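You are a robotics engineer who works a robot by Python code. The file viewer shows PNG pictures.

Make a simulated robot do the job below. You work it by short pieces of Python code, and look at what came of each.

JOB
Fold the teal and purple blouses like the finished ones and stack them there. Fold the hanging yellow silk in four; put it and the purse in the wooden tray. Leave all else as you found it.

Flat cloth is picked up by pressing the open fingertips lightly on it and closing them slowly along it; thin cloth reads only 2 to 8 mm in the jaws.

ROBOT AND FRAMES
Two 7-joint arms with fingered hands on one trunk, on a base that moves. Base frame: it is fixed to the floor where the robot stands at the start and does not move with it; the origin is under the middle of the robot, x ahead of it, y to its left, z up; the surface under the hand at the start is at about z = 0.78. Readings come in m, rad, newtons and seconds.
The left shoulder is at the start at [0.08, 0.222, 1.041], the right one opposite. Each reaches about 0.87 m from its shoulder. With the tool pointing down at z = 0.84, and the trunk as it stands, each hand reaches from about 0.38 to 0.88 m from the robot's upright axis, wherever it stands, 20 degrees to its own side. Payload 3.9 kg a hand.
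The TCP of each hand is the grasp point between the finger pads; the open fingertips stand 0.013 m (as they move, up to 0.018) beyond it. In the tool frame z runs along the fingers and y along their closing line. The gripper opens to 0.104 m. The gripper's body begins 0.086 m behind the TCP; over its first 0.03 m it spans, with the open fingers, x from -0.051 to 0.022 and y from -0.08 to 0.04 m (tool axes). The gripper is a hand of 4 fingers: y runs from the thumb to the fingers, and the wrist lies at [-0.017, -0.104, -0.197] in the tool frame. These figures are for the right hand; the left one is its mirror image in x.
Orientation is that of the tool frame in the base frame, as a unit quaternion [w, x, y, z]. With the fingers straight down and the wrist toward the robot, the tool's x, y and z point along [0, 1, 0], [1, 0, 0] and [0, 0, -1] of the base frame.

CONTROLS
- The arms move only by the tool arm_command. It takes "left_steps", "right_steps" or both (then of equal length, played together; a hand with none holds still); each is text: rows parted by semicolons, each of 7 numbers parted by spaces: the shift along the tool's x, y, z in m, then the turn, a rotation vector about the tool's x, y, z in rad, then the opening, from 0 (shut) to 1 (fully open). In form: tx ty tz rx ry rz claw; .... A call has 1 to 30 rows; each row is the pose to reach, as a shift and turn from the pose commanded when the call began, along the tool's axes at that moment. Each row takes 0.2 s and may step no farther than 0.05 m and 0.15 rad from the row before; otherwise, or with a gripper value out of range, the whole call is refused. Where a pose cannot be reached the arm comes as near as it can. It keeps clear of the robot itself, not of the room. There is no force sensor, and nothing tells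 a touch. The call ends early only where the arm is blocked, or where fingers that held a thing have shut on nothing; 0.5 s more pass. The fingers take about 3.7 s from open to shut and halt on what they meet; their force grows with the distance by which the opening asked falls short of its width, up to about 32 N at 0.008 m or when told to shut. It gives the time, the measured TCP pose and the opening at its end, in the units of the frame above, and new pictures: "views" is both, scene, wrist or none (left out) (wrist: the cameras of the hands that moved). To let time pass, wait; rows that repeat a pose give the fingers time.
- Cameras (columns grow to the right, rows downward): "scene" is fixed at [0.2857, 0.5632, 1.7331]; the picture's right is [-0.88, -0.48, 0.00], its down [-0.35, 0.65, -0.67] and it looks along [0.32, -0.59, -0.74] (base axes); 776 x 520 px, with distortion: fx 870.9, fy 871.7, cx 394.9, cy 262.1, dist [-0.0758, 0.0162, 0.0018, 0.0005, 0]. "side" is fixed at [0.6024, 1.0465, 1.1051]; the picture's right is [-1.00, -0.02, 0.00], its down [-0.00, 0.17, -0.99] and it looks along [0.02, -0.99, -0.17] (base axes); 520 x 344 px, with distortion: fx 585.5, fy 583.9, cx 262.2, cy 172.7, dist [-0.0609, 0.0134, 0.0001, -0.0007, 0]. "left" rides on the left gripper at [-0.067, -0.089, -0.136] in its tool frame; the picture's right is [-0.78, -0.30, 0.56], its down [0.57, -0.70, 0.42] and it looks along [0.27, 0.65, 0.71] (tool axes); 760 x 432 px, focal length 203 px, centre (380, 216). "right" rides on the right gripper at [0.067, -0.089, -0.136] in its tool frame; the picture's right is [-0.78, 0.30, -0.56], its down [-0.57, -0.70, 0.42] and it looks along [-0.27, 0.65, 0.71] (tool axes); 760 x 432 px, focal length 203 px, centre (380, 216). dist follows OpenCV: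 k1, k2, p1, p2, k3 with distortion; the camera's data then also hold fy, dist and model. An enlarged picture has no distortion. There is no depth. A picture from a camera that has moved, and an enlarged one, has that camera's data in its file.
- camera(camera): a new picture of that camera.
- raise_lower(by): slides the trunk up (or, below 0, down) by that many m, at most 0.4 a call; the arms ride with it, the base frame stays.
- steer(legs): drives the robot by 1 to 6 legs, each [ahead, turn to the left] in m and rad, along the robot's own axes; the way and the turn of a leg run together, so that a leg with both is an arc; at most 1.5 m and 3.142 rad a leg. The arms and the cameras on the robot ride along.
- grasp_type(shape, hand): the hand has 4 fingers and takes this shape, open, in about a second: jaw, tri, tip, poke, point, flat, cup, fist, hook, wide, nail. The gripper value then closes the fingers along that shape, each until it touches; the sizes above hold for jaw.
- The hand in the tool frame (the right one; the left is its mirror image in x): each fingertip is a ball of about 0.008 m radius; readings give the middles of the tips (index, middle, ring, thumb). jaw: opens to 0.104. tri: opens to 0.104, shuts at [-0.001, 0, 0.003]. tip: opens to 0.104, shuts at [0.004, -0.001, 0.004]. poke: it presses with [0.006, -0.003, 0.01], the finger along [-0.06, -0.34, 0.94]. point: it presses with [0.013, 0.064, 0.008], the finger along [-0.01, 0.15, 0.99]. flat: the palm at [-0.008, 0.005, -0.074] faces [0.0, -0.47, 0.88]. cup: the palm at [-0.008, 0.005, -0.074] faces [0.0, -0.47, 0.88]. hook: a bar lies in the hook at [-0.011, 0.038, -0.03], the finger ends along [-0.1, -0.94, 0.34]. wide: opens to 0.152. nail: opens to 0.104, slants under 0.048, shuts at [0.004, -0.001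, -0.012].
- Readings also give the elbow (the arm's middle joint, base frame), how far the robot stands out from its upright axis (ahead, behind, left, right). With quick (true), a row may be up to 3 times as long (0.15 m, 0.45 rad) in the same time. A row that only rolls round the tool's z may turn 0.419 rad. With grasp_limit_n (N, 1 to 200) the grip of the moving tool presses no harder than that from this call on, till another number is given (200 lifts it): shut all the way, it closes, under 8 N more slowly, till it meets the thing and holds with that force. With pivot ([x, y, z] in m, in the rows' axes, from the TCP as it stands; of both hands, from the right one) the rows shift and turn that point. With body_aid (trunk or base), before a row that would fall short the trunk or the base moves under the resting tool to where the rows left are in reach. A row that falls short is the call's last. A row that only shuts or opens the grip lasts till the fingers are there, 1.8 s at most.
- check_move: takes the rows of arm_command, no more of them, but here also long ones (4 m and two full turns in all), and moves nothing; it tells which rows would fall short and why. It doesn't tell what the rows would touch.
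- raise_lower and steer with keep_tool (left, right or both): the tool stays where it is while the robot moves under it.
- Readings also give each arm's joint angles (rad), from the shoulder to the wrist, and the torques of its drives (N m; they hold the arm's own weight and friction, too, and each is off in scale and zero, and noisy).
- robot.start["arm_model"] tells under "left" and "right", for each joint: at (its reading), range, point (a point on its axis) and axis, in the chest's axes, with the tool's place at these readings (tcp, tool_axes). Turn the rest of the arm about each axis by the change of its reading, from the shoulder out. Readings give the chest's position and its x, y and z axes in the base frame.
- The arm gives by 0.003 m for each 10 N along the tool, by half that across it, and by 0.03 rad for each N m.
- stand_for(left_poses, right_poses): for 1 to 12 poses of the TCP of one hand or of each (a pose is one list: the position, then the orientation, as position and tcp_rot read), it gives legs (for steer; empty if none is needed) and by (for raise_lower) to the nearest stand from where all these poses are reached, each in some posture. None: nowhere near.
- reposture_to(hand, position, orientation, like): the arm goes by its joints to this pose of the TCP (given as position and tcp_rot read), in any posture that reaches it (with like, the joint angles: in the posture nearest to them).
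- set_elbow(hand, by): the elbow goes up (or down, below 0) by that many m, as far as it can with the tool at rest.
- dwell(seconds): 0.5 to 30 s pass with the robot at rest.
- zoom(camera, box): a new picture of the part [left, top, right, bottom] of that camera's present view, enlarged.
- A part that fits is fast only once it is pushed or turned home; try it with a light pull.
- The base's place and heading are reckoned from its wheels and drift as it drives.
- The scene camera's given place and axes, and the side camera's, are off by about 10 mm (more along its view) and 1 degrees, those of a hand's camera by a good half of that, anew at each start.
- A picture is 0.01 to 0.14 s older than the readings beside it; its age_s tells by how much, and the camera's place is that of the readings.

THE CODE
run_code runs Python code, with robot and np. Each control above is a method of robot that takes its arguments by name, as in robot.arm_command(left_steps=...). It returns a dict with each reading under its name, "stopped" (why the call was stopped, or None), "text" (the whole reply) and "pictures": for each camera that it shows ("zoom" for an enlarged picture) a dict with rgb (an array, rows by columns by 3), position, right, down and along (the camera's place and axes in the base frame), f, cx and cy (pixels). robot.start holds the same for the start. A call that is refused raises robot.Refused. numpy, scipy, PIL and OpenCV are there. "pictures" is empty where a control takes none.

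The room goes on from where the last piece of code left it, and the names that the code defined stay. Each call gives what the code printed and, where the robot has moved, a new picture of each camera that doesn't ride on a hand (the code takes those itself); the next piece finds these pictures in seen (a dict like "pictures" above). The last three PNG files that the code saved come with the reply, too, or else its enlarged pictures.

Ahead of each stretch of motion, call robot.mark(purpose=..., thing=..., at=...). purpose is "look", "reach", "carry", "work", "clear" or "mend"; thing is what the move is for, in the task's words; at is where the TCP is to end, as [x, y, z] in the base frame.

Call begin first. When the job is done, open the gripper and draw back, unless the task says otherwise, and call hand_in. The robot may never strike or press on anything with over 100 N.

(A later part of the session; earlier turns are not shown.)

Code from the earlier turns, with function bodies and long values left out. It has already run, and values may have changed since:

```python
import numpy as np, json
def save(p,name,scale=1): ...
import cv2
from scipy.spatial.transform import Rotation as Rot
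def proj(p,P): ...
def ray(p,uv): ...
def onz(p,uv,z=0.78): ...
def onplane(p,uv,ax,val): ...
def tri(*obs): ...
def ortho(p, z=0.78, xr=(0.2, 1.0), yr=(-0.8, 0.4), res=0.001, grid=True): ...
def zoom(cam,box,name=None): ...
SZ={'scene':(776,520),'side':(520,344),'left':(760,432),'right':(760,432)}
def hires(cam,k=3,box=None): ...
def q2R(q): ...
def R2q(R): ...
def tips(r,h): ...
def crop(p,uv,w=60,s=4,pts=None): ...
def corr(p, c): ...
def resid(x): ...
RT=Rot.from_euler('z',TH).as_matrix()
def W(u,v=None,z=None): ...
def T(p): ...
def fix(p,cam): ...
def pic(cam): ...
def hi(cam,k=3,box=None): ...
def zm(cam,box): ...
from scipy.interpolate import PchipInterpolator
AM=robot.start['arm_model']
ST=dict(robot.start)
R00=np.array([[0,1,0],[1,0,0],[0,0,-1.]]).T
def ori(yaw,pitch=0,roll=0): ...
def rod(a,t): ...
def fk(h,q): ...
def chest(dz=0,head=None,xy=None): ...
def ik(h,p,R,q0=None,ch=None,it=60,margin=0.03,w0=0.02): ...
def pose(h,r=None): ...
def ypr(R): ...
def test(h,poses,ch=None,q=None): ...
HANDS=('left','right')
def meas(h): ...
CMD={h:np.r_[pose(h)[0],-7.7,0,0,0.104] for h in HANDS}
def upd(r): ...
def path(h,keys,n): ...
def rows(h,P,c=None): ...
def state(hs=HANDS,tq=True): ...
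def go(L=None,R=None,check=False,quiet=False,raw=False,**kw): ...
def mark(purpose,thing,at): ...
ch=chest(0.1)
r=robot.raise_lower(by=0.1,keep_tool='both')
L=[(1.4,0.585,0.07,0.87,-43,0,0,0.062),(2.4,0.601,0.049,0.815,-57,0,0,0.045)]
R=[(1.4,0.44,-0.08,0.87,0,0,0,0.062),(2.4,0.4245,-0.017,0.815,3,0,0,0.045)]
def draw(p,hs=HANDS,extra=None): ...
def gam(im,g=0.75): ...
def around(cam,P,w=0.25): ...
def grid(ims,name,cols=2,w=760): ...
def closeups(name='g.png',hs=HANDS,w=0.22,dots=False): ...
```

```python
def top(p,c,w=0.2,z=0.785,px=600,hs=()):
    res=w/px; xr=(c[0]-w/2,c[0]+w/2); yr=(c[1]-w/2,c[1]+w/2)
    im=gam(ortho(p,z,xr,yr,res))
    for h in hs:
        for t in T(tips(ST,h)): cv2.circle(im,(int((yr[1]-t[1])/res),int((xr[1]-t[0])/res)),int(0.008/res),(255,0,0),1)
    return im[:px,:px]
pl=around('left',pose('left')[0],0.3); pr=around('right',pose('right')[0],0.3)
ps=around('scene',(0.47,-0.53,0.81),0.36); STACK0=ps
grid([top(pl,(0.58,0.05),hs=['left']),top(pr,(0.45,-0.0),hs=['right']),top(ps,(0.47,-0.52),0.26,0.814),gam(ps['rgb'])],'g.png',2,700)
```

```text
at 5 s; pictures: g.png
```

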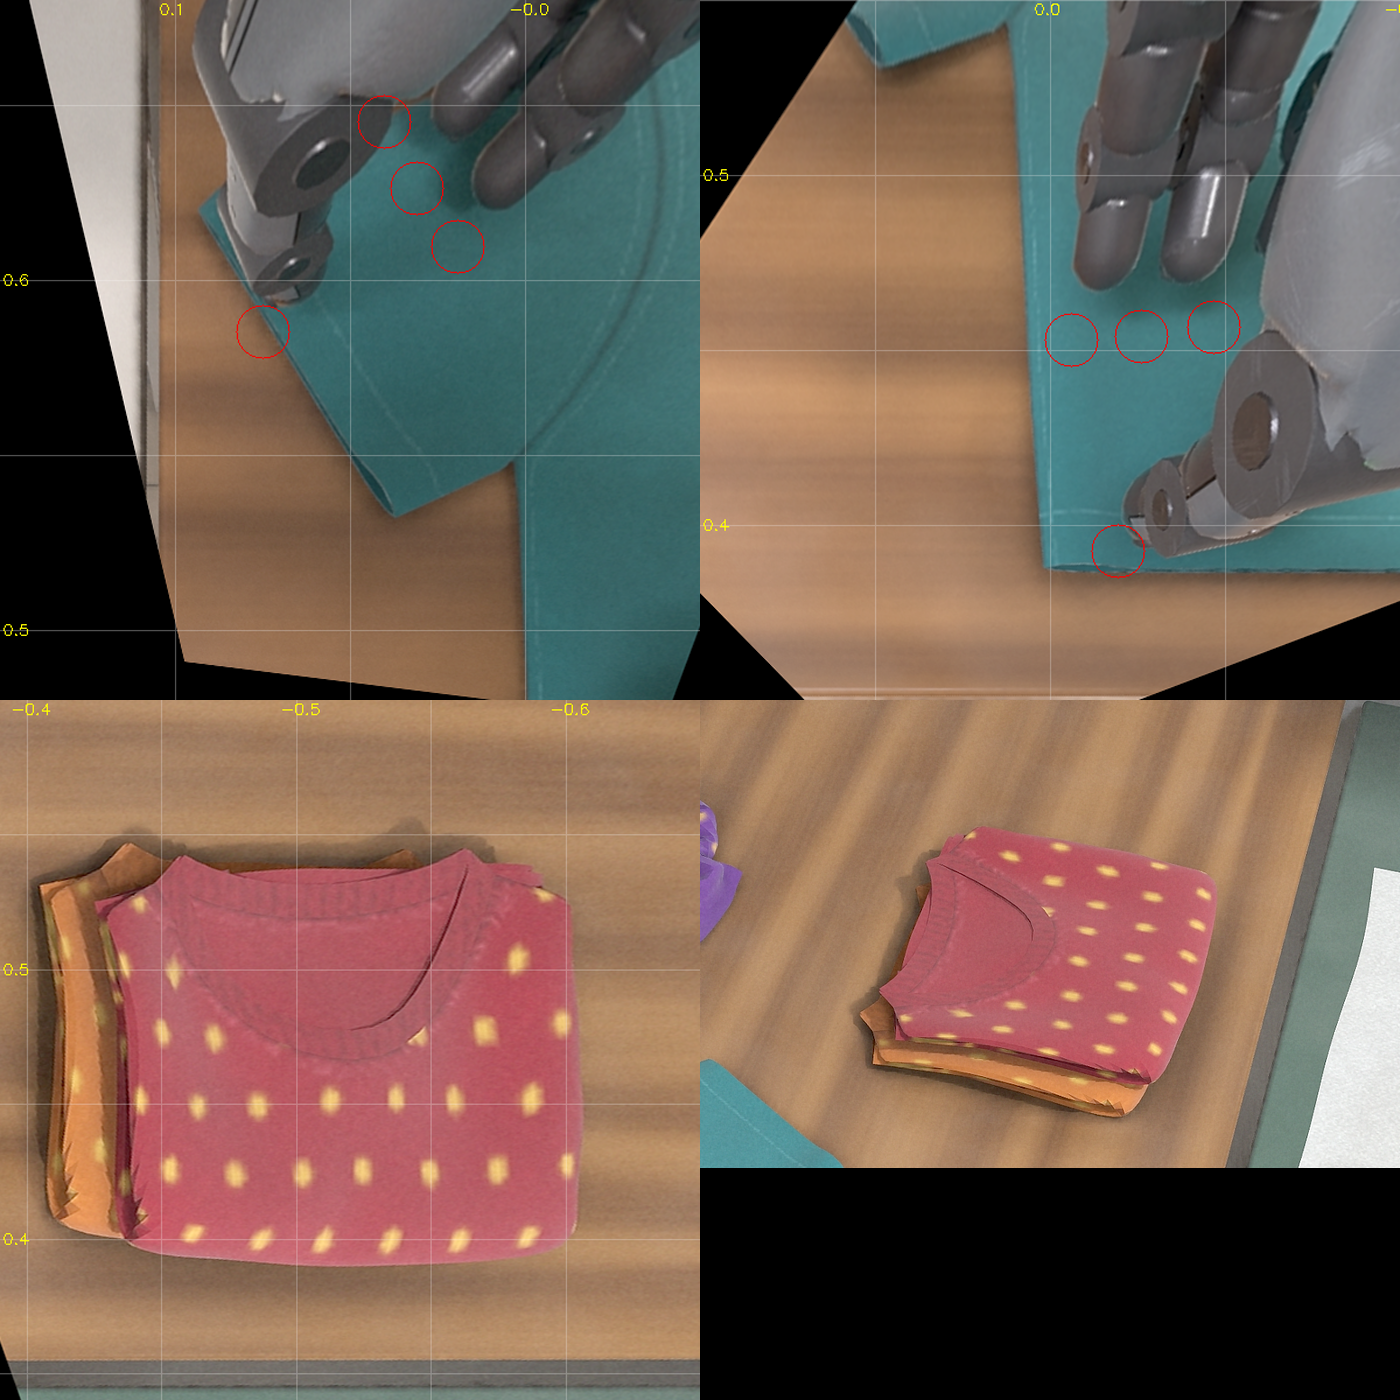

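```python
mark('reach','teal blouse',(0.606,0.043,0.795))
go([(0.8,0.606,0.043,0.7955)],[(0.8,0.425,-0.013,0.795)])
print(ST['left_fingertips'],ST['right_fingertips'])
closeups(w=0.15)
```

```text
l pos [0.6066 0.0429 0.7996] ypr [-56.8   0.3   0.4] gap 0.045 err [ 0.6 -0.1  4.1] [0.2 0.3 0.4] tipz [0.7954 0.7962 0.799  0.7961]
   q [ 0.51  0.71 -0.6   1.79  0.95 -1.11 -0.12] tq [14.6, 4.5, 2.32, 2.13, -0.62, 0.65, -0.21] elb [0.28 0.35 0.96]
r pos [ 0.4232 -0.0131  0.7961] ypr [ 3.4 -0.2  0. ] gap 0.0448 err [-1.8 -0.1  1.1] [ 0.4 -0.2  0. ] tipz [0.7918 0.792  0.7961 0.7929]
   q [ 0.54  0.5  -1.23  2.14  0.05 -1.57  1.27] tq [10.51, -3.39, 4.23, 4.76, -1.71, 0.34, 0.02] elb [ 0.19 -0.35  0.92]
[[-0.0084, 0.0302, 0.0043], [0.0105, 0.0305, 0.0036], [0.032, 0.0312, 0.001], [-0.0001, -0.0321, 0.0033]] [[0.0096, 0.0296, 0.0042], [-0.0108, 0.0301, 0.004], [-0.0318, 0.0315, -0.0001], [-0.0005, -0.0308, 0.0033]]
at 6 s; pictures: scene, side, g.png
```

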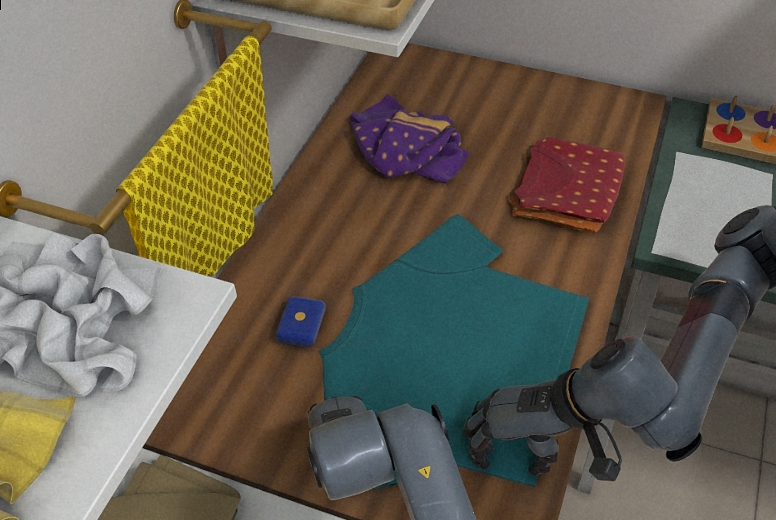

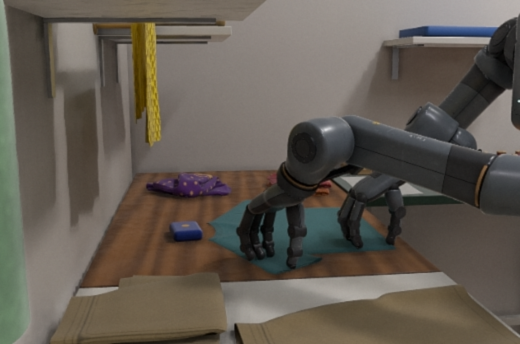

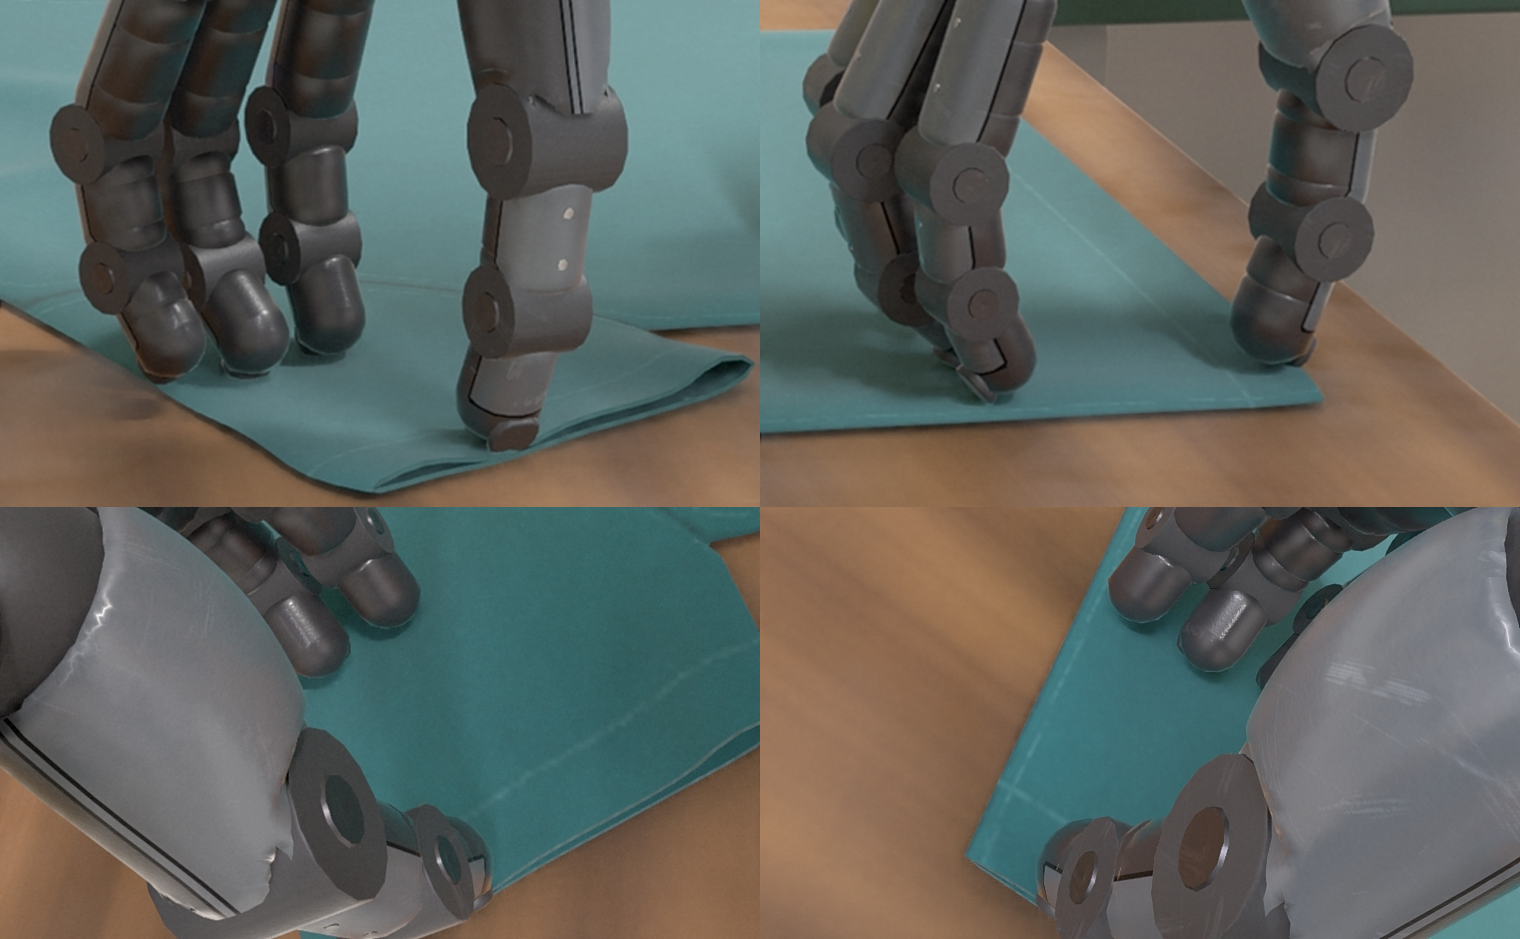

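```python
mark('work','teal blouse',(0.616,0.028,0.796))
go([(0.4,0.606,0.043,0.796),(2.8,0.616,0.028,0.796,None,None,None,0.0),(3.2,)],
   [(0.4,0.425,-0.013,0.7915),(2.8,0.443,-0.012,0.7915,None,None,None,0.0),(3.2,)])
print(ST['left_fingertips'],ST['right_fingertips'])
closeups(w=0.15)
```

```text
l pos [0.6164 0.0276 0.7986] ypr [-56.8   0.4   0.2] gap 0.0011 err [ 0.4 -0.4  2.6] [0.2 0.4 0.2] tipz [0.7958 0.7972 0.7981 0.8007]
   q [ 0.55  0.67 -0.62  1.73  0.94 -1.1  -0.11] tq [15.51, 4.28, 3.21, 2.98, -0.72, 0.64, -0.09] elb [0.29 0.34 0.96]
r pos [ 0.4412 -0.0114  0.7937] ypr [ 3.4 -0.2  0. ] gap 0.0002 err [-1.8  0.6  2.2] [ 0.4 -0.2  0. ] tipz [0.7899 0.7916 0.7925 0.7963]
   q [ 0.56  0.48 -1.21  2.08  0.08 -1.54  1.25] tq [10.09, -2.38, 3.8, 4.57, -1.28, 0.24, 0.02] elb [ 0.2  -0.35  0.92]
[[-0.0065, 0.0069, 0.0028], [0.0117, 0.0051, 0.0015], [0.0301, 0.0033, 0.0006], [0.0014, 0.0027, -0.0021]] [[0.0072, 0.0066, 0.0038], [-0.0114, 0.0048, 0.0021], [-0.0301, 0.0027, 0.0012], [-0.0007, 0.0028, -0.0026]]
at 10 s; pictures: scene, side, g.png
```

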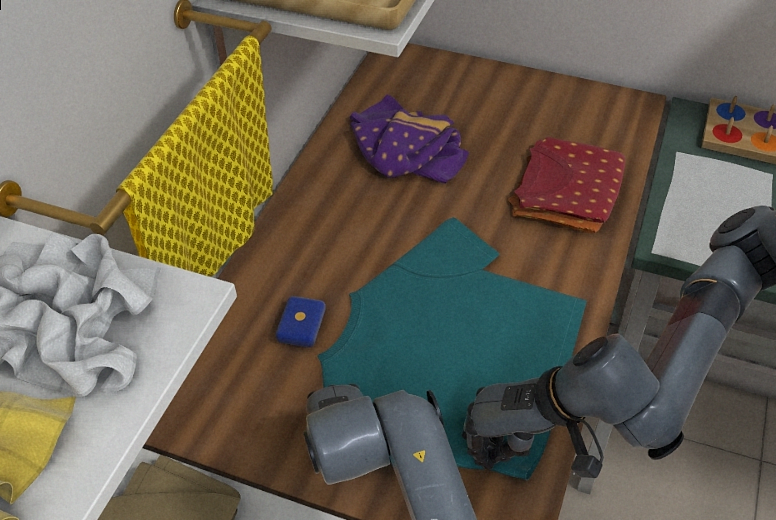

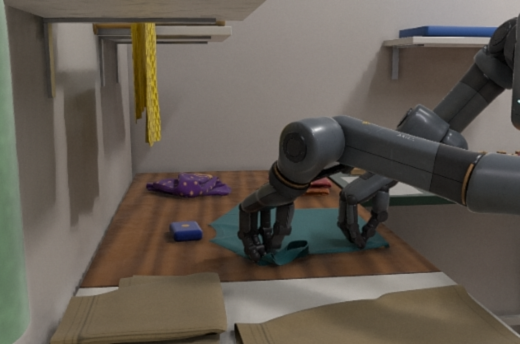

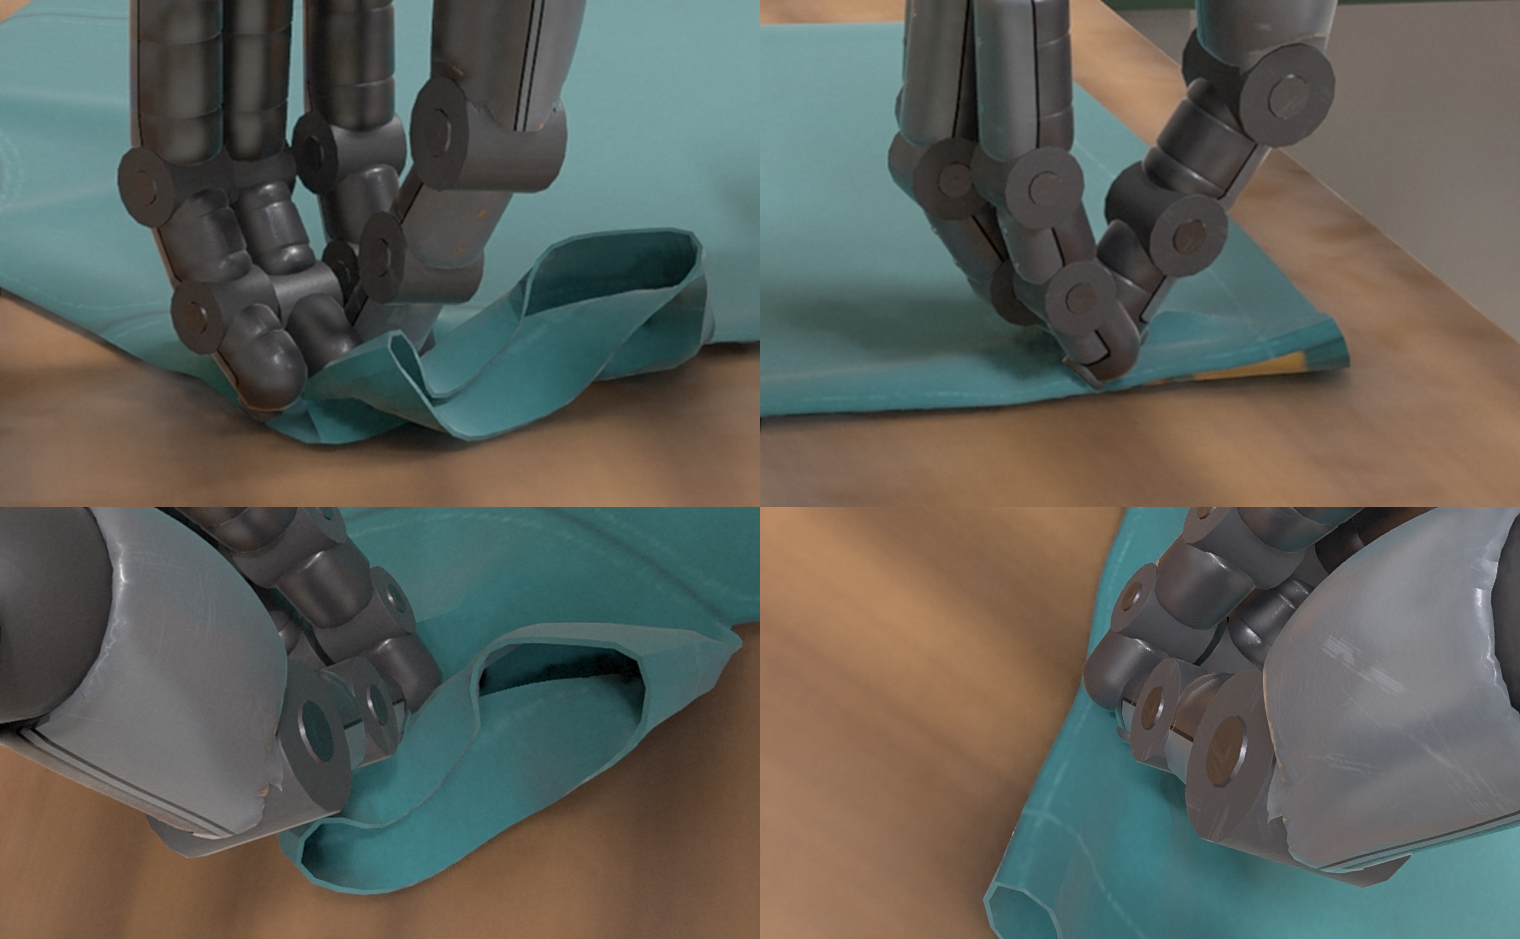

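```python
a=around('scene',pose('right')[0],0.2); b=around('right',pose('left')[0],0.25); c=around('left',pose('right')[0],0.2); d=around('right',pose('right')[0],0.1); e=around('left',pose('left')[0],0.1)
s=pic('scene')
grid([gam(x['rgb'],0.6) for x in (a,b,c,d,e)]+[top(s,(0.56,-0.15),0.6)],'g.png')
```

```text
at 10 s; pictures: g.png
```

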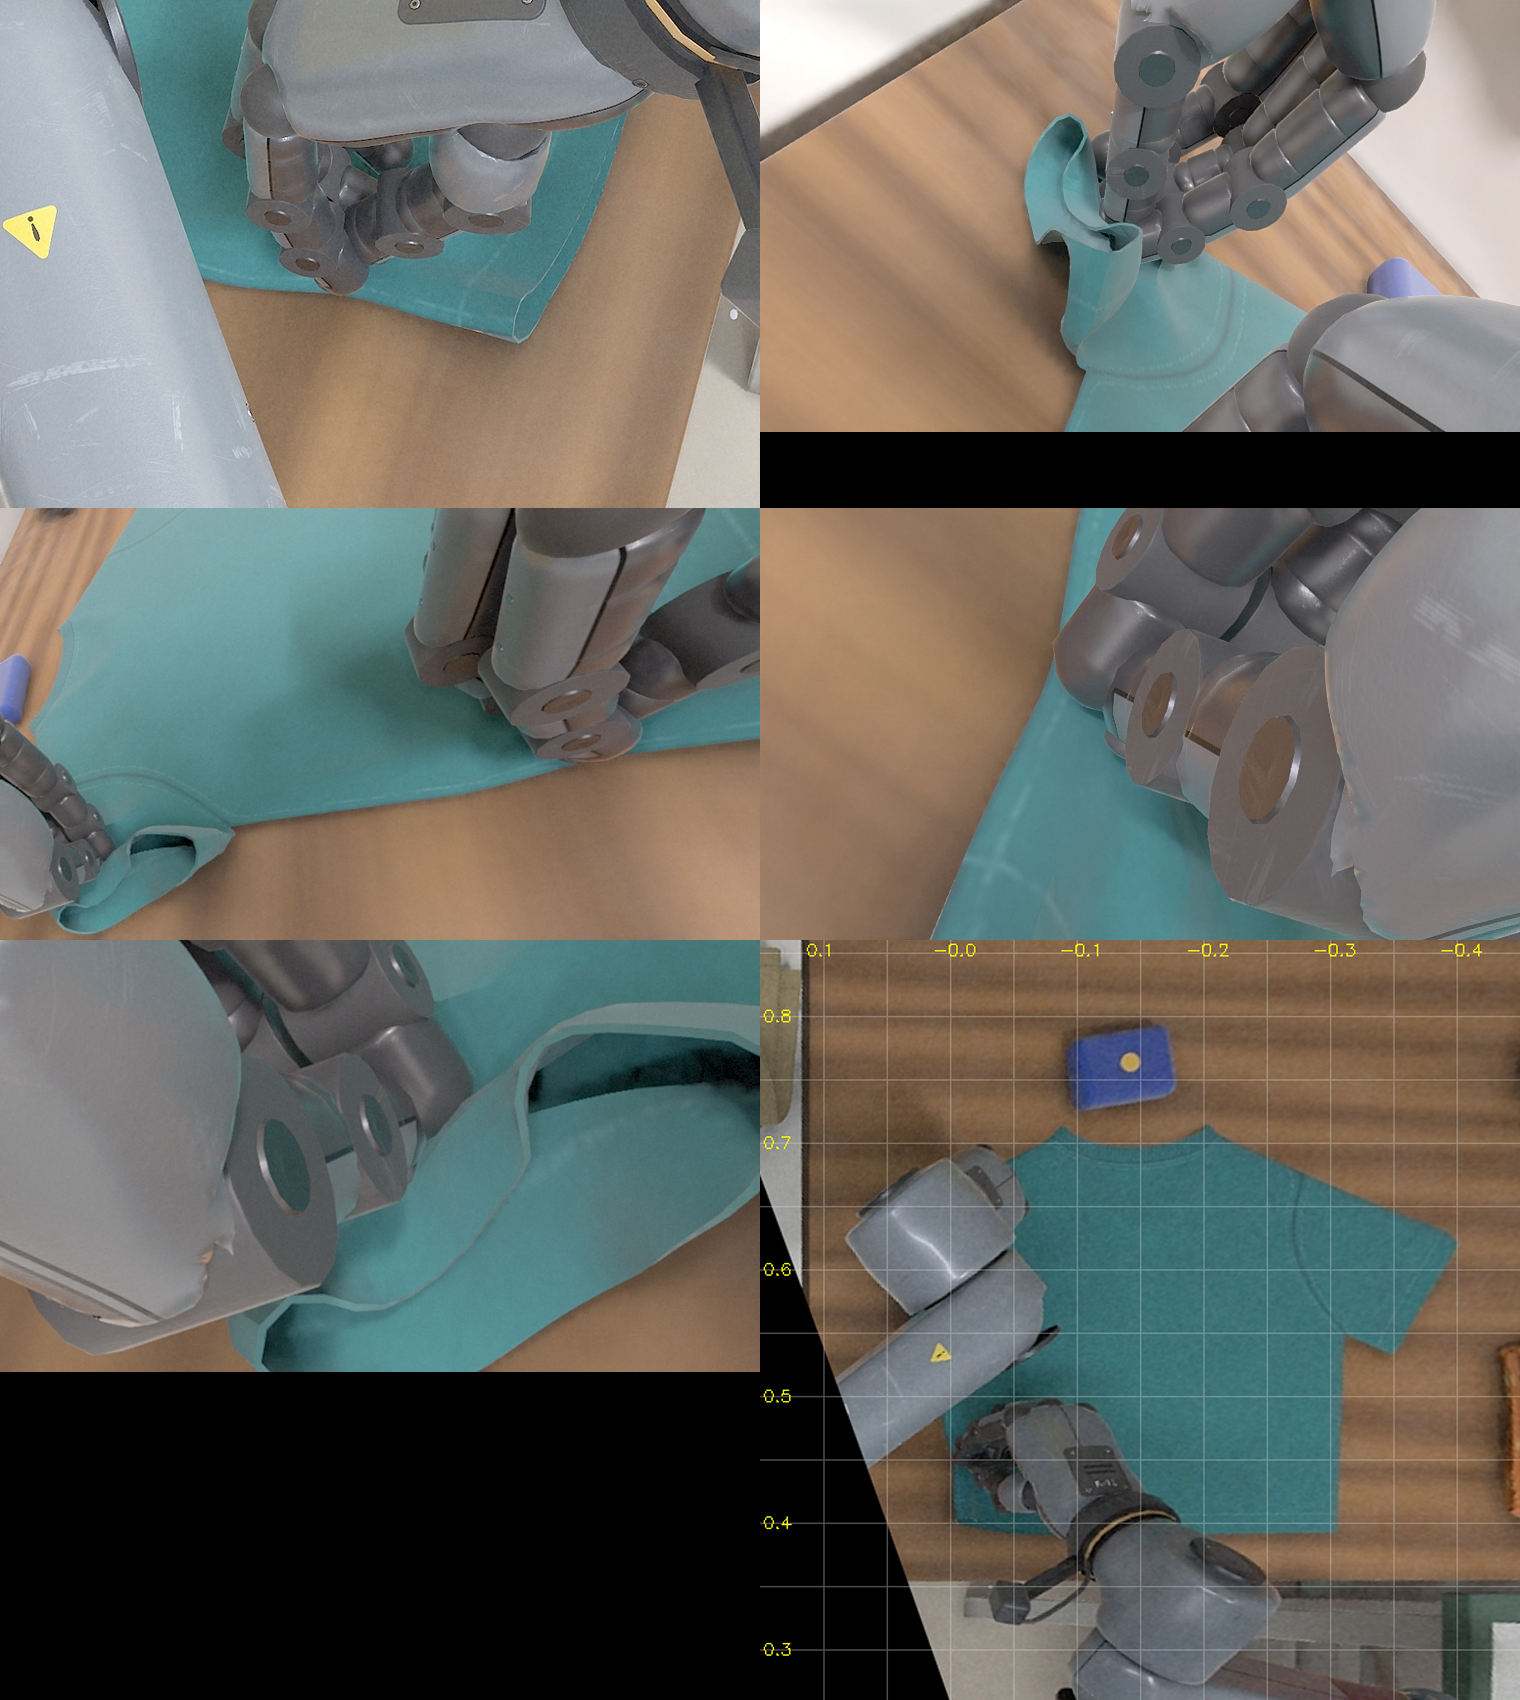

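```python
mark('work','teal blouse',(0.616,-0.15,0.81))
go([(0.8,0.616,0.019,0.835,-60,-5)],[(0.8,0.443,-0.018,0.818)])
print(ST['left_fingertips'],ST['right_fingertips'])
closeups(w=0.2)
```

```text
l pos [0.616  0.0182 0.8362] ypr [-60.   -4.6   0.4] gap 0.0 err [-0.  -0.8  1.2] [0.  0.4 0.4] tipz [0.8321 0.8344 0.8352 0.8381]
   q [ 0.67  0.66 -0.63  1.72  1.   -1.26 -0.1 ] tq [18.45, 5.27, 4.21, 3.43, -0.98, 0.75, -0.07] elb [0.32 0.32 0.98]
r pos [ 0.4416 -0.0177  0.8194] ypr [ 3.4 -0.3  0. ] gap 0.0 err [-1.4  0.3  1.4] [ 0.4 -0.3  0. ] tipz [0.8156 0.8161 0.818  0.8203]
   q [ 0.57  0.49 -1.16  2.14  0.12 -1.6   1.22] tq [11.09, -3.21, 4.24, 4.45, -1.78, 0.43, 0.06] elb [ 0.2  -0.35  0.92]
[[-0.007, 0.0071, 0.0035], [0.0117, 0.0051, 0.0015], [0.0298, 0.0039, 0.0009], [0.0014, 0.0027, -0.0021]] [[0.0072, 0.0066, 0.0038], [-0.0111, 0.0051, 0.0033], [-0.0298, 0.003, 0.0014], [-0.0013, 0.0032, -0.0009]]
at 12 s; pictures: scene, side, g.png
```

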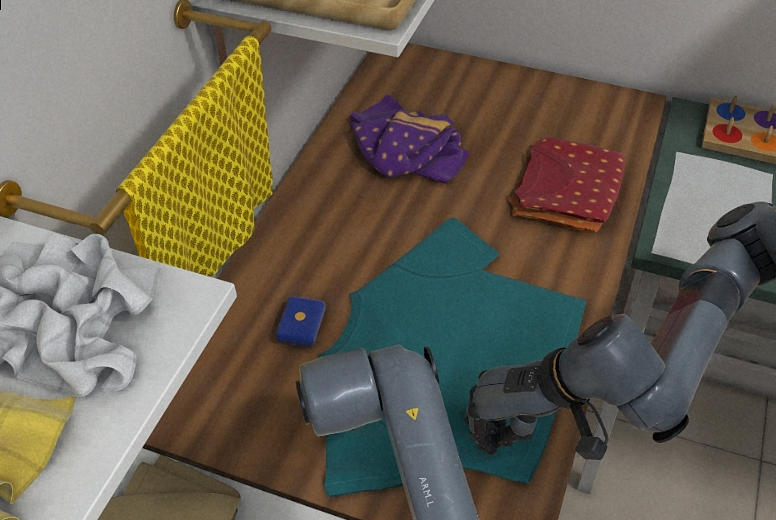

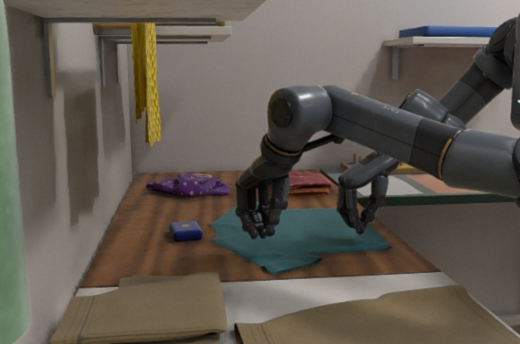

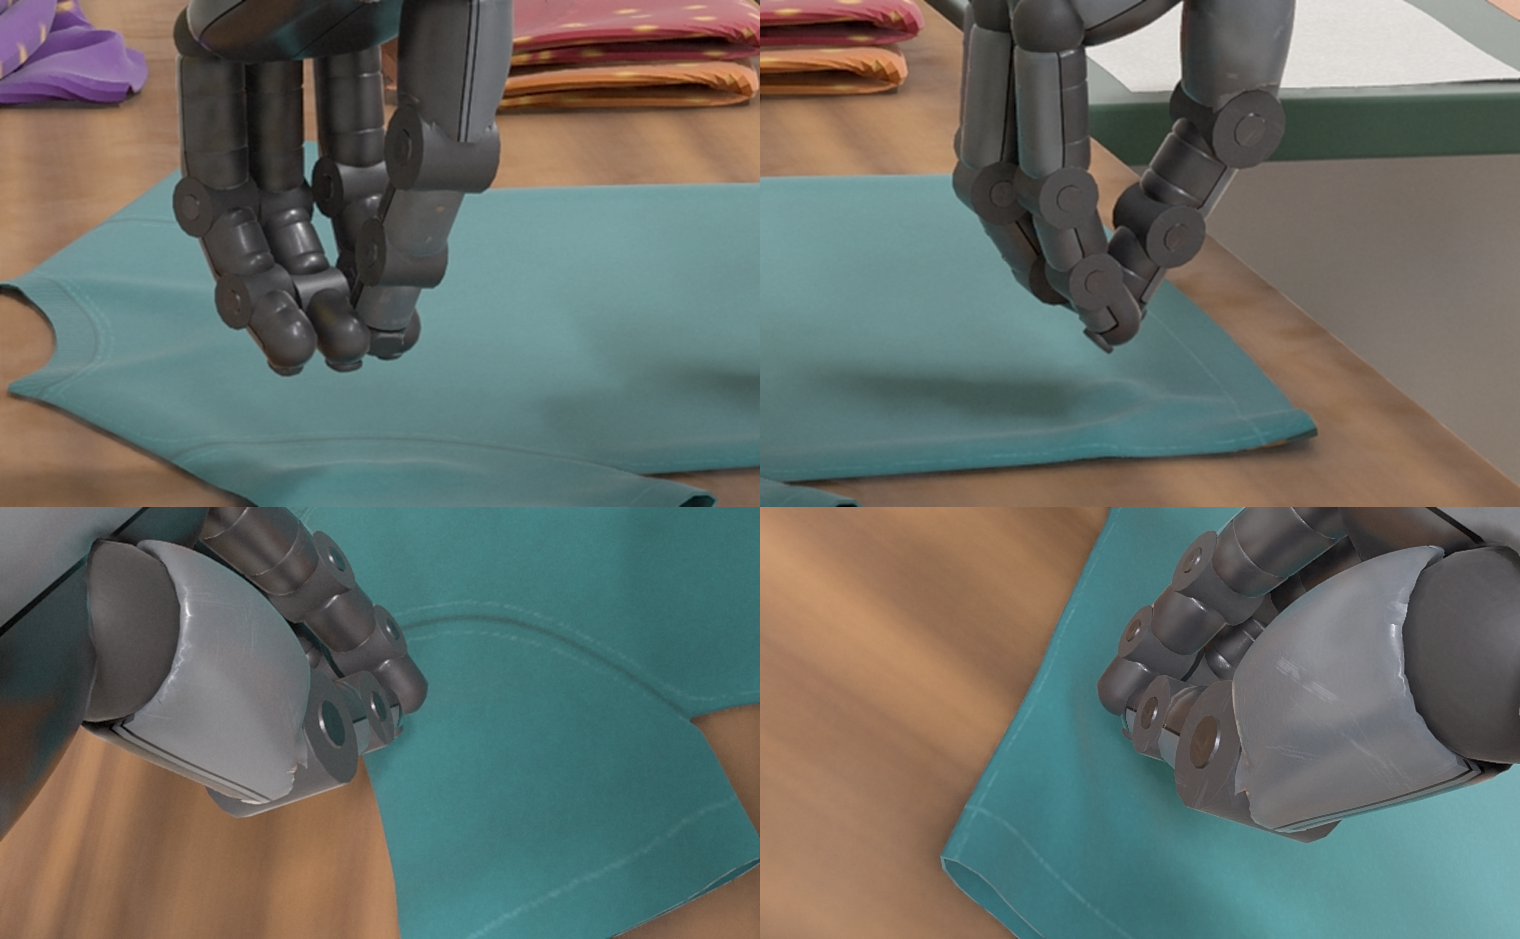

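```python
pl=around('left',pose('left')[0]-[0,0,0.04],0.35); pr=around('right',pose('right')[0]-[0,0,0.03],0.35)
ps=around('scene',(0.55,0.0,0.785),0.4)
grid([top(pl,(0.58,0.03),hs=['left']),top(pr,(0.45,-0.0),hs=['right']),top(ps,(0.55,-0.0),0.4),top(pic('right'),(0.55,0.0),0.4)],'g.png',2,700)
```

```text
at 12 s; pictures: g.png
```

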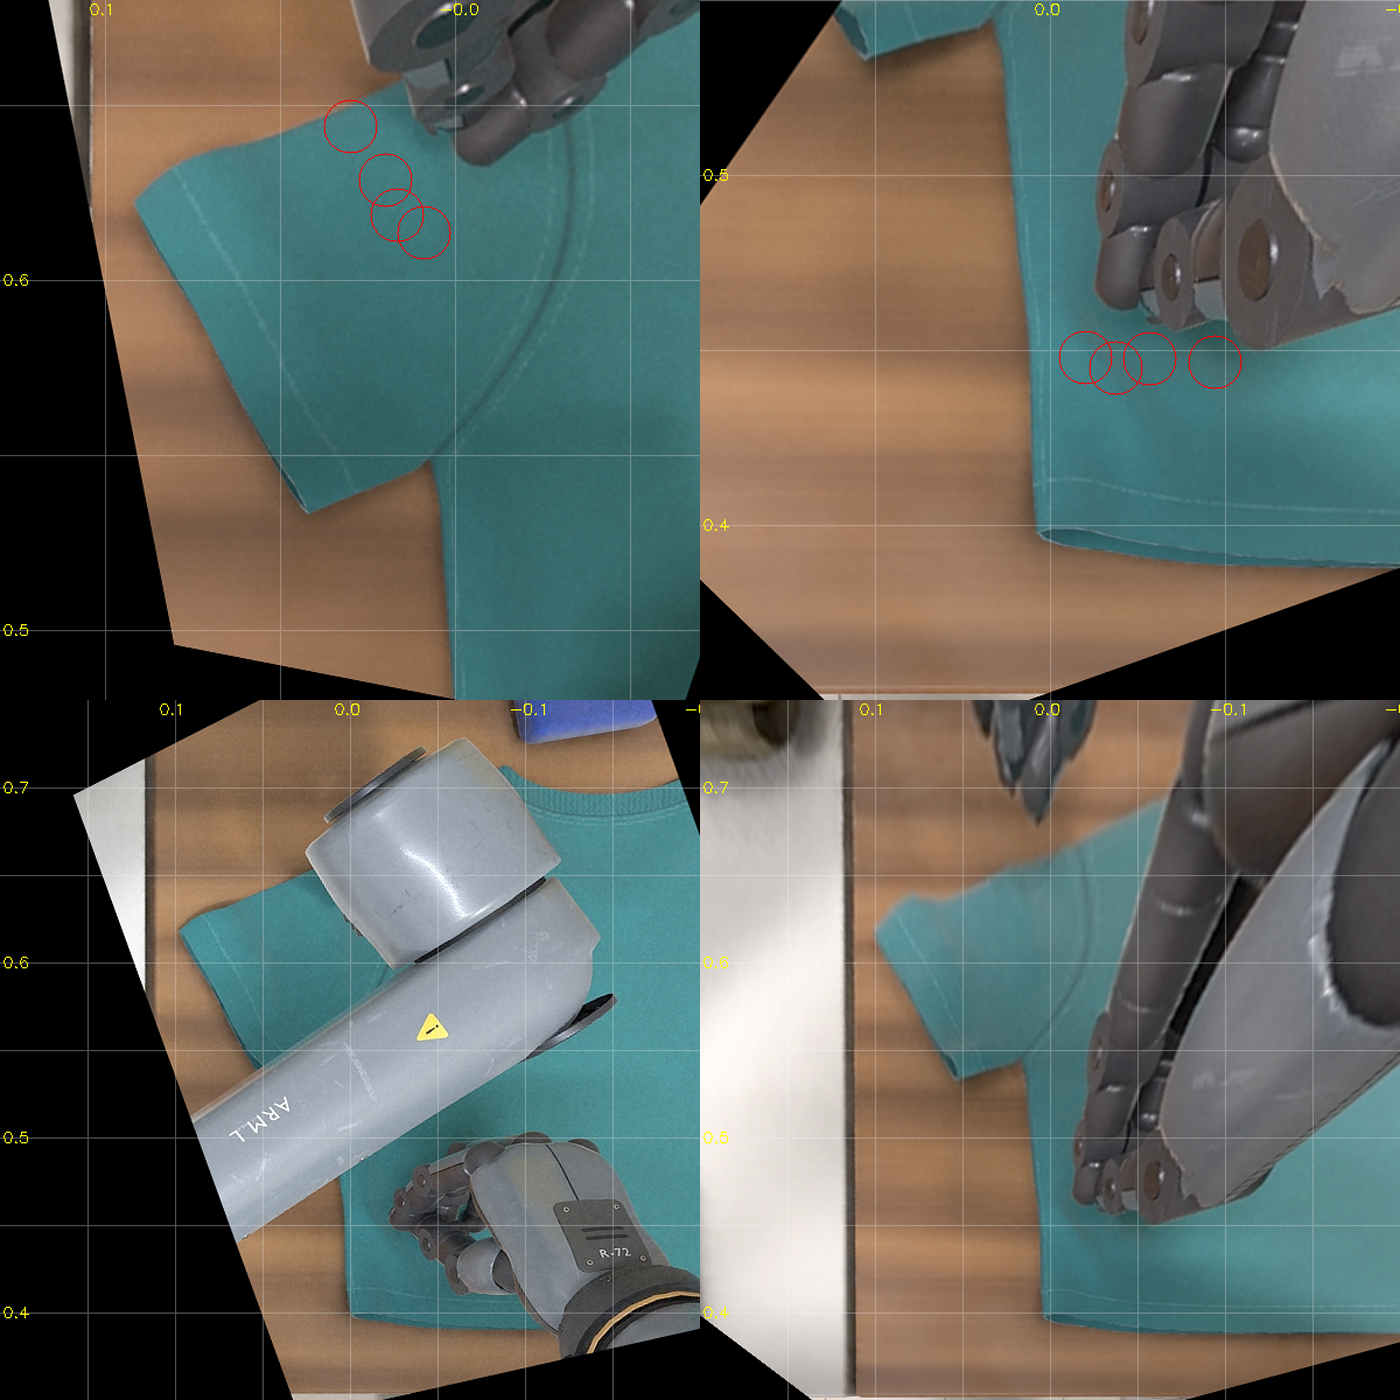

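```python
mark('mend','teal blouse',(0.598,0.047,0.795))
go([(1.8,0.598,0.047,0.812,-61,4,0,0.055),(2.2,0.598,0.047,0.806),(3.0,0.598,0.047,0.7935)],
   [(2.2,0.449,-0.012,0.808,3,2.5,0,0.065),(2.4,0.449,-0.012,0.804),(3.0,0.449,-0.012,0.7895)])
print(ST['left_fingertips'],ST['right_fingertips'])
closeups('g0.png',w=0.17)
def ramp(h,g1,n,d=(0,0,0),pitch=None):
    c=CMD[h].copy(); e=c.copy(); e[6]=g1; e[:3]+=d
    if pitch is not None: e[4]=pitch
    return [c+(e-c)*(i+1)/n for i in range(n)]
mark('work','teal blouse',(0.598,0.047,0.795))
go(ramp('left',0.016,10,pitch=7),ramp('right',0.016,10,pitch=5),raw=True)
print(ST['left_fingertips'],ST['right_fingertips'])
closeups('g1.png',w=0.15)
```

```text
l pos [0.5985 0.0459 0.8005] ypr [-61.3   3.8   0.5] gap 0.0549 err [ 0.5 -1.1  7. ] [-0.3 -0.2  0.5] tipz [0.7982 0.7987 0.803  0.7944]
   q [ 0.46  0.73 -0.56  1.82  1.03 -1.06 -0.24] tq [11.51, 4.69, 1.31, 1.86, -0.39, 0.05, -0.11] elb [0.27 0.36 0.95]
r pos [ 0.4468 -0.0114  0.7948] ypr [3.4 2.1 0.3] gap 0.0652 err [-2.2  0.6  5.3] [ 0.4 -0.4  0.3] tipz [0.7932 0.7925 0.7955 0.7906]
   q [ 0.56  0.49 -1.22  2.08  0.04 -1.51  1.26] tq [8.33, -1.89, 2.65, 3.39, -0.36, 0.05, -0.11] elb [ 0.2  -0.35  0.92]
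[[-0.0098, 0.035, 0.0045], [0.0109, 0.0352, 0.0042], [0.0332, 0.0343, 0.0], [-0.0006, -0.0361, 0.0037]] [[0.0095, 0.039, 0.0031], [-0.0111, 0.0409, 0.0038], [-0.0336, 0.0395, 0.0006], [-0.0002, -0.0411, 0.0027]]
l pos [0.5985 0.0465 0.7967] ypr [-61.1   7.6   0.3] gap 0.0129 err [ 0.5 -0.5  3.2] [-0.1  0.6  0.3] tipz [0.7951 0.7971 0.7986 0.7982]
   q [ 0.41  0.74 -0.53  1.83  1.04 -1.   -0.28] tq [13.06, 5.15, 2.58, 3.0, -0.61, 0.33, -0.07] elb [0.26 0.36 0.95]
r pos [ 0.4474 -0.0117  0.7918] ypr [3.4 4.9 0. ] gap 0.0163 err [-1.6  0.3  2.3] [ 0.4 -0.1  0. ] tipz [0.7907 0.7911 0.7935 0.7947]
   q [ 0.55  0.5  -1.25  2.08 -0.03 -1.49  1.29] tq [9.41, -2.92, 3.53, 4.49, -1.49, 0.41, 0.05] elb [ 0.19 -0.35  0.92]
[[-0.0088, 0.0129, 0.0033], [0.0112, 0.0138, 0.0015], [0.0309, 0.0146, 0.0002], [-0.0008, -0.0004, -0.0016]] [[0.0084, 0.0132, 0.0022], [-0.0112, 0.0139, 0.0019], [-0.0318, 0.0133, -0.0006], [0.0001, -0.0028, -0.0031]]
at 18 s; pictures: scene, side, g0.png, g1.png
```

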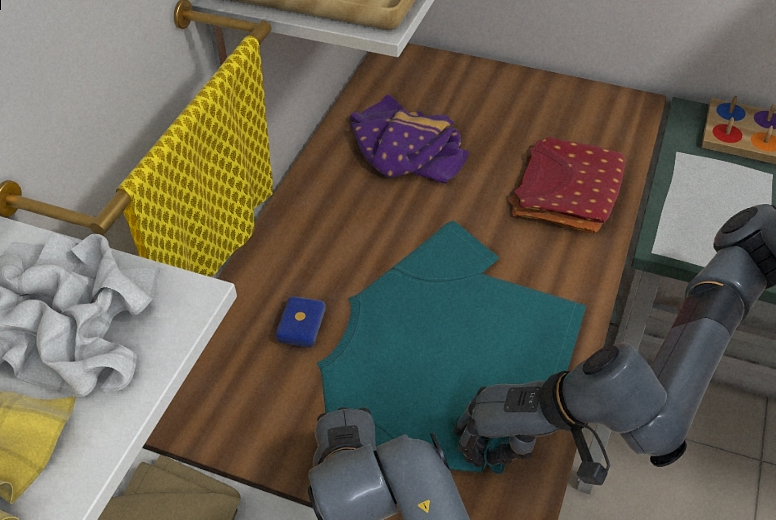

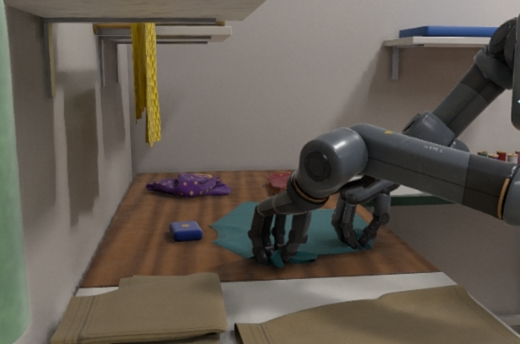

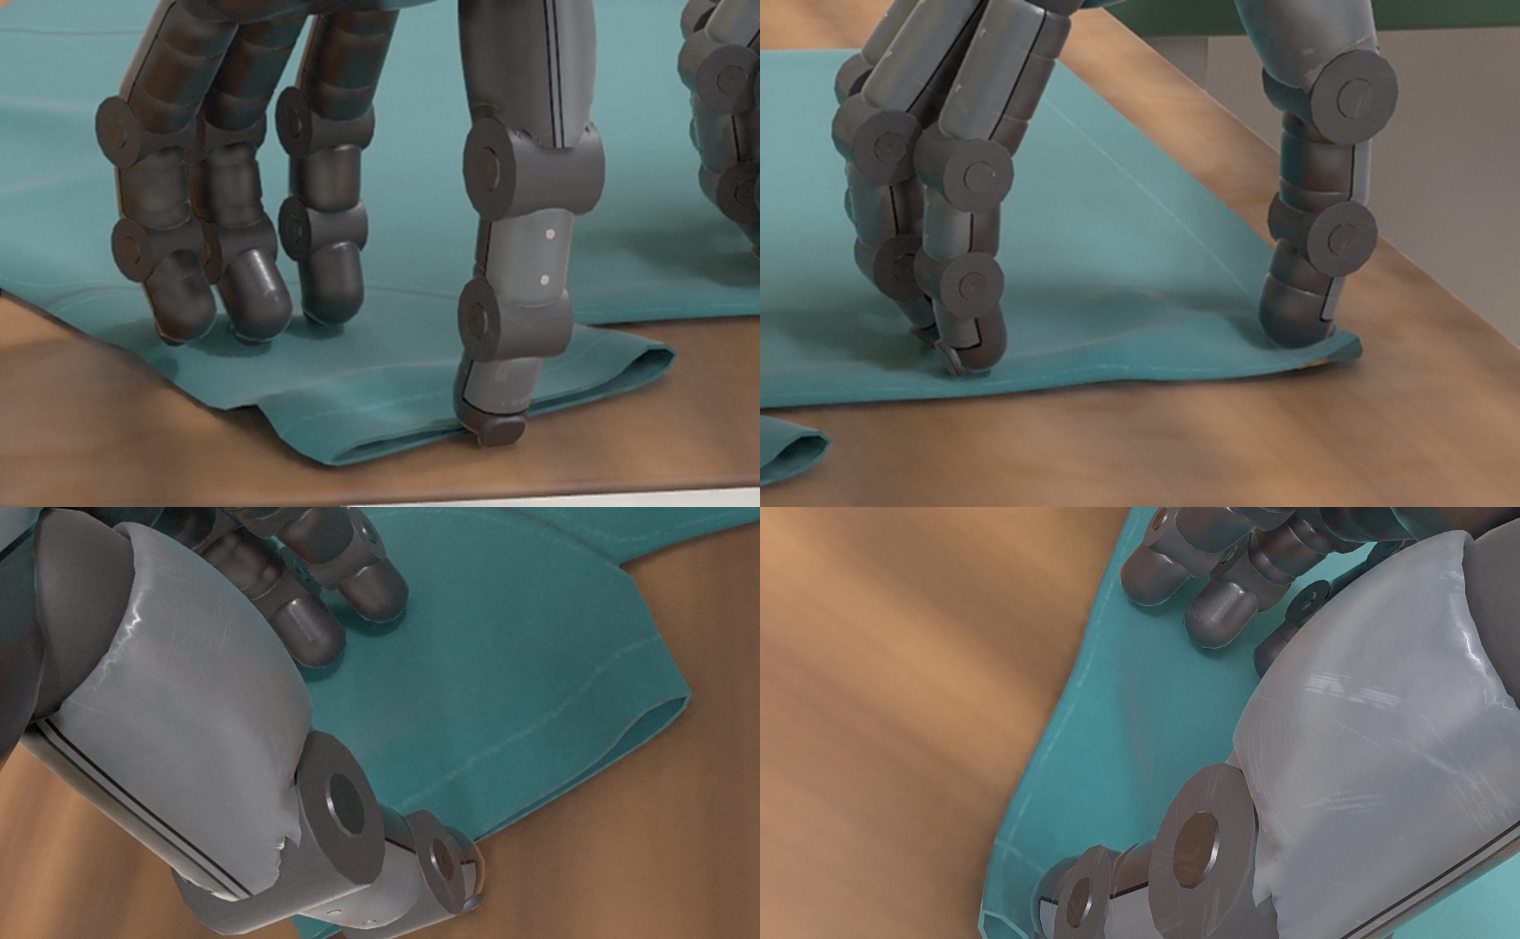

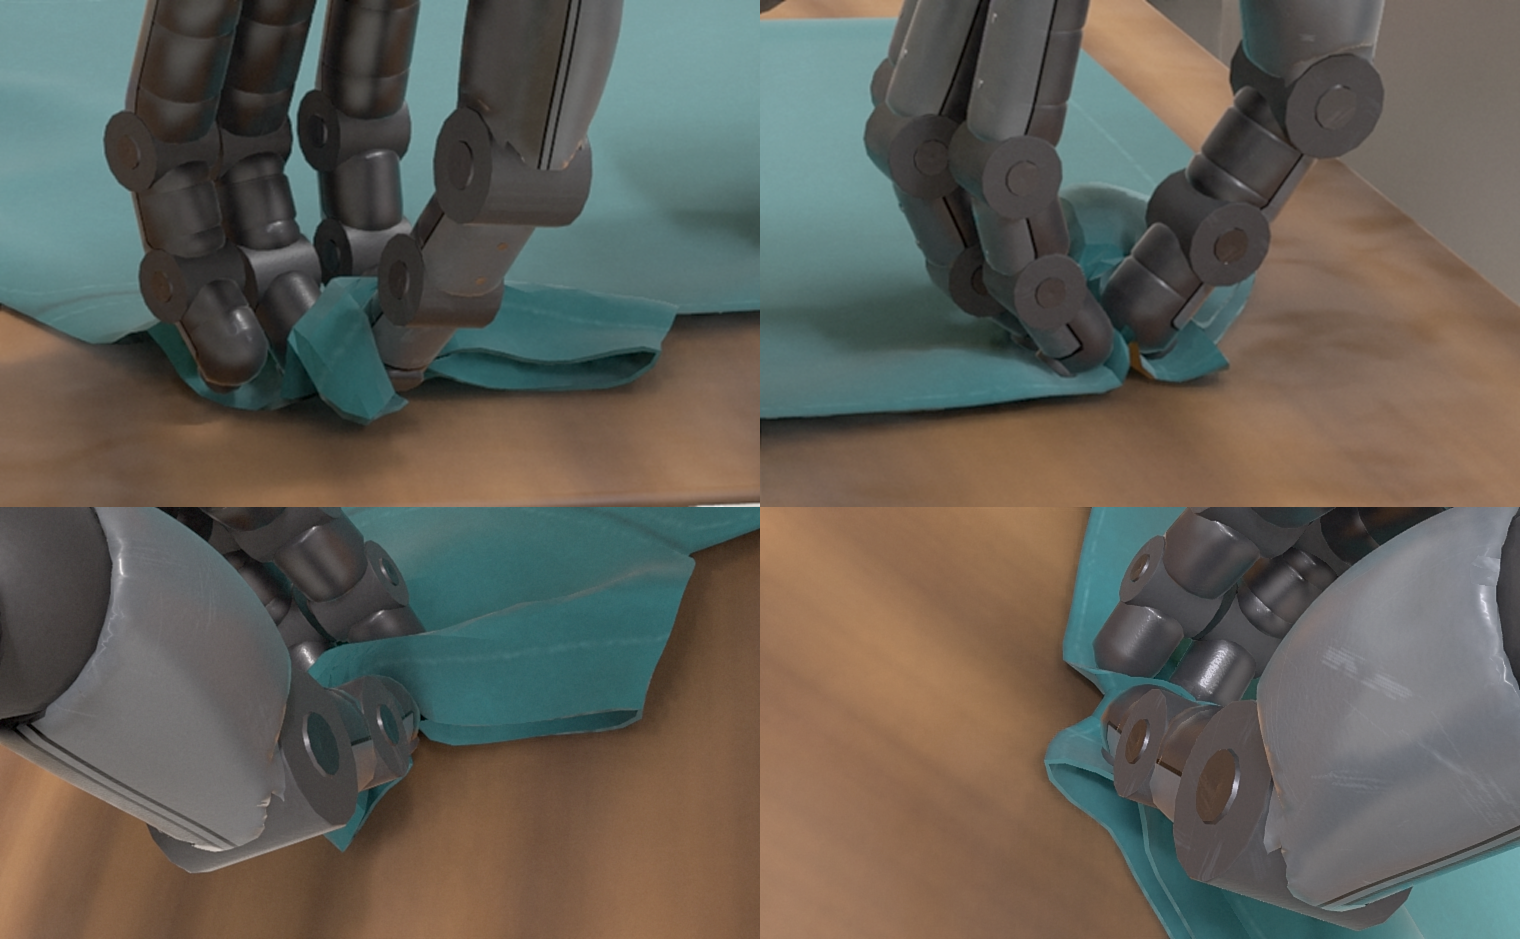

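```python
go(ramp('left',0.0,1)*4,ramp('right',0.0,1)*4,raw=True)
print(ST['left_fingertips'],ST['right_fingertips'])
closeups('g1.png',w=0.15)
s=around('scene',(0.55,-0.15,0.785),0.75); save(top(s,(0.55,-0.15),0.6,px=900),'t.png')
```

```text
l pos [0.5983 0.0462 0.7971] ypr [-61.1   7.7   0.2] gap 0.0068 err [ 0.3 -0.8  3.6] [-0.1  0.7  0.2] tipz [0.7957 0.7958 0.7978 0.7982]
   q [ 0.41  0.74 -0.53  1.83  1.04 -1.   -0.28] tq [12.27, 5.67, 2.51, 2.43, -0.72, 0.23, -0.19] elb [0.26 0.36 0.95]
r pos [ 0.4477 -0.0116  0.7929] ypr [3.4 5.  0.1] gap 0.0067 err [-1.3  0.4  3.4] [0.4 0.  0.1] tipz [0.7904 0.7908 0.792  0.7931]
   q [ 0.55  0.5  -1.25  2.08 -0.03 -1.49  1.29] tq [8.63, -2.22, 3.02, 4.23, -0.72, 0.22, -0.03] elb [ 0.19 -0.35  0.92]
[[-0.0078, 0.0125, 0.0031], [0.0105, 0.0133, 0.0032], [0.0303, 0.0087, 0.0006], [0.0029, 0.0003, -0.0011]] [[0.0075, 0.0123, 0.0036], [-0.0115, 0.012, 0.0031], [-0.0296, 0.0061, 0.0014], [-0.0002, -0.0023, -0.0004]]
at 19 s; pictures: scene, side, g1.png, t.png
```

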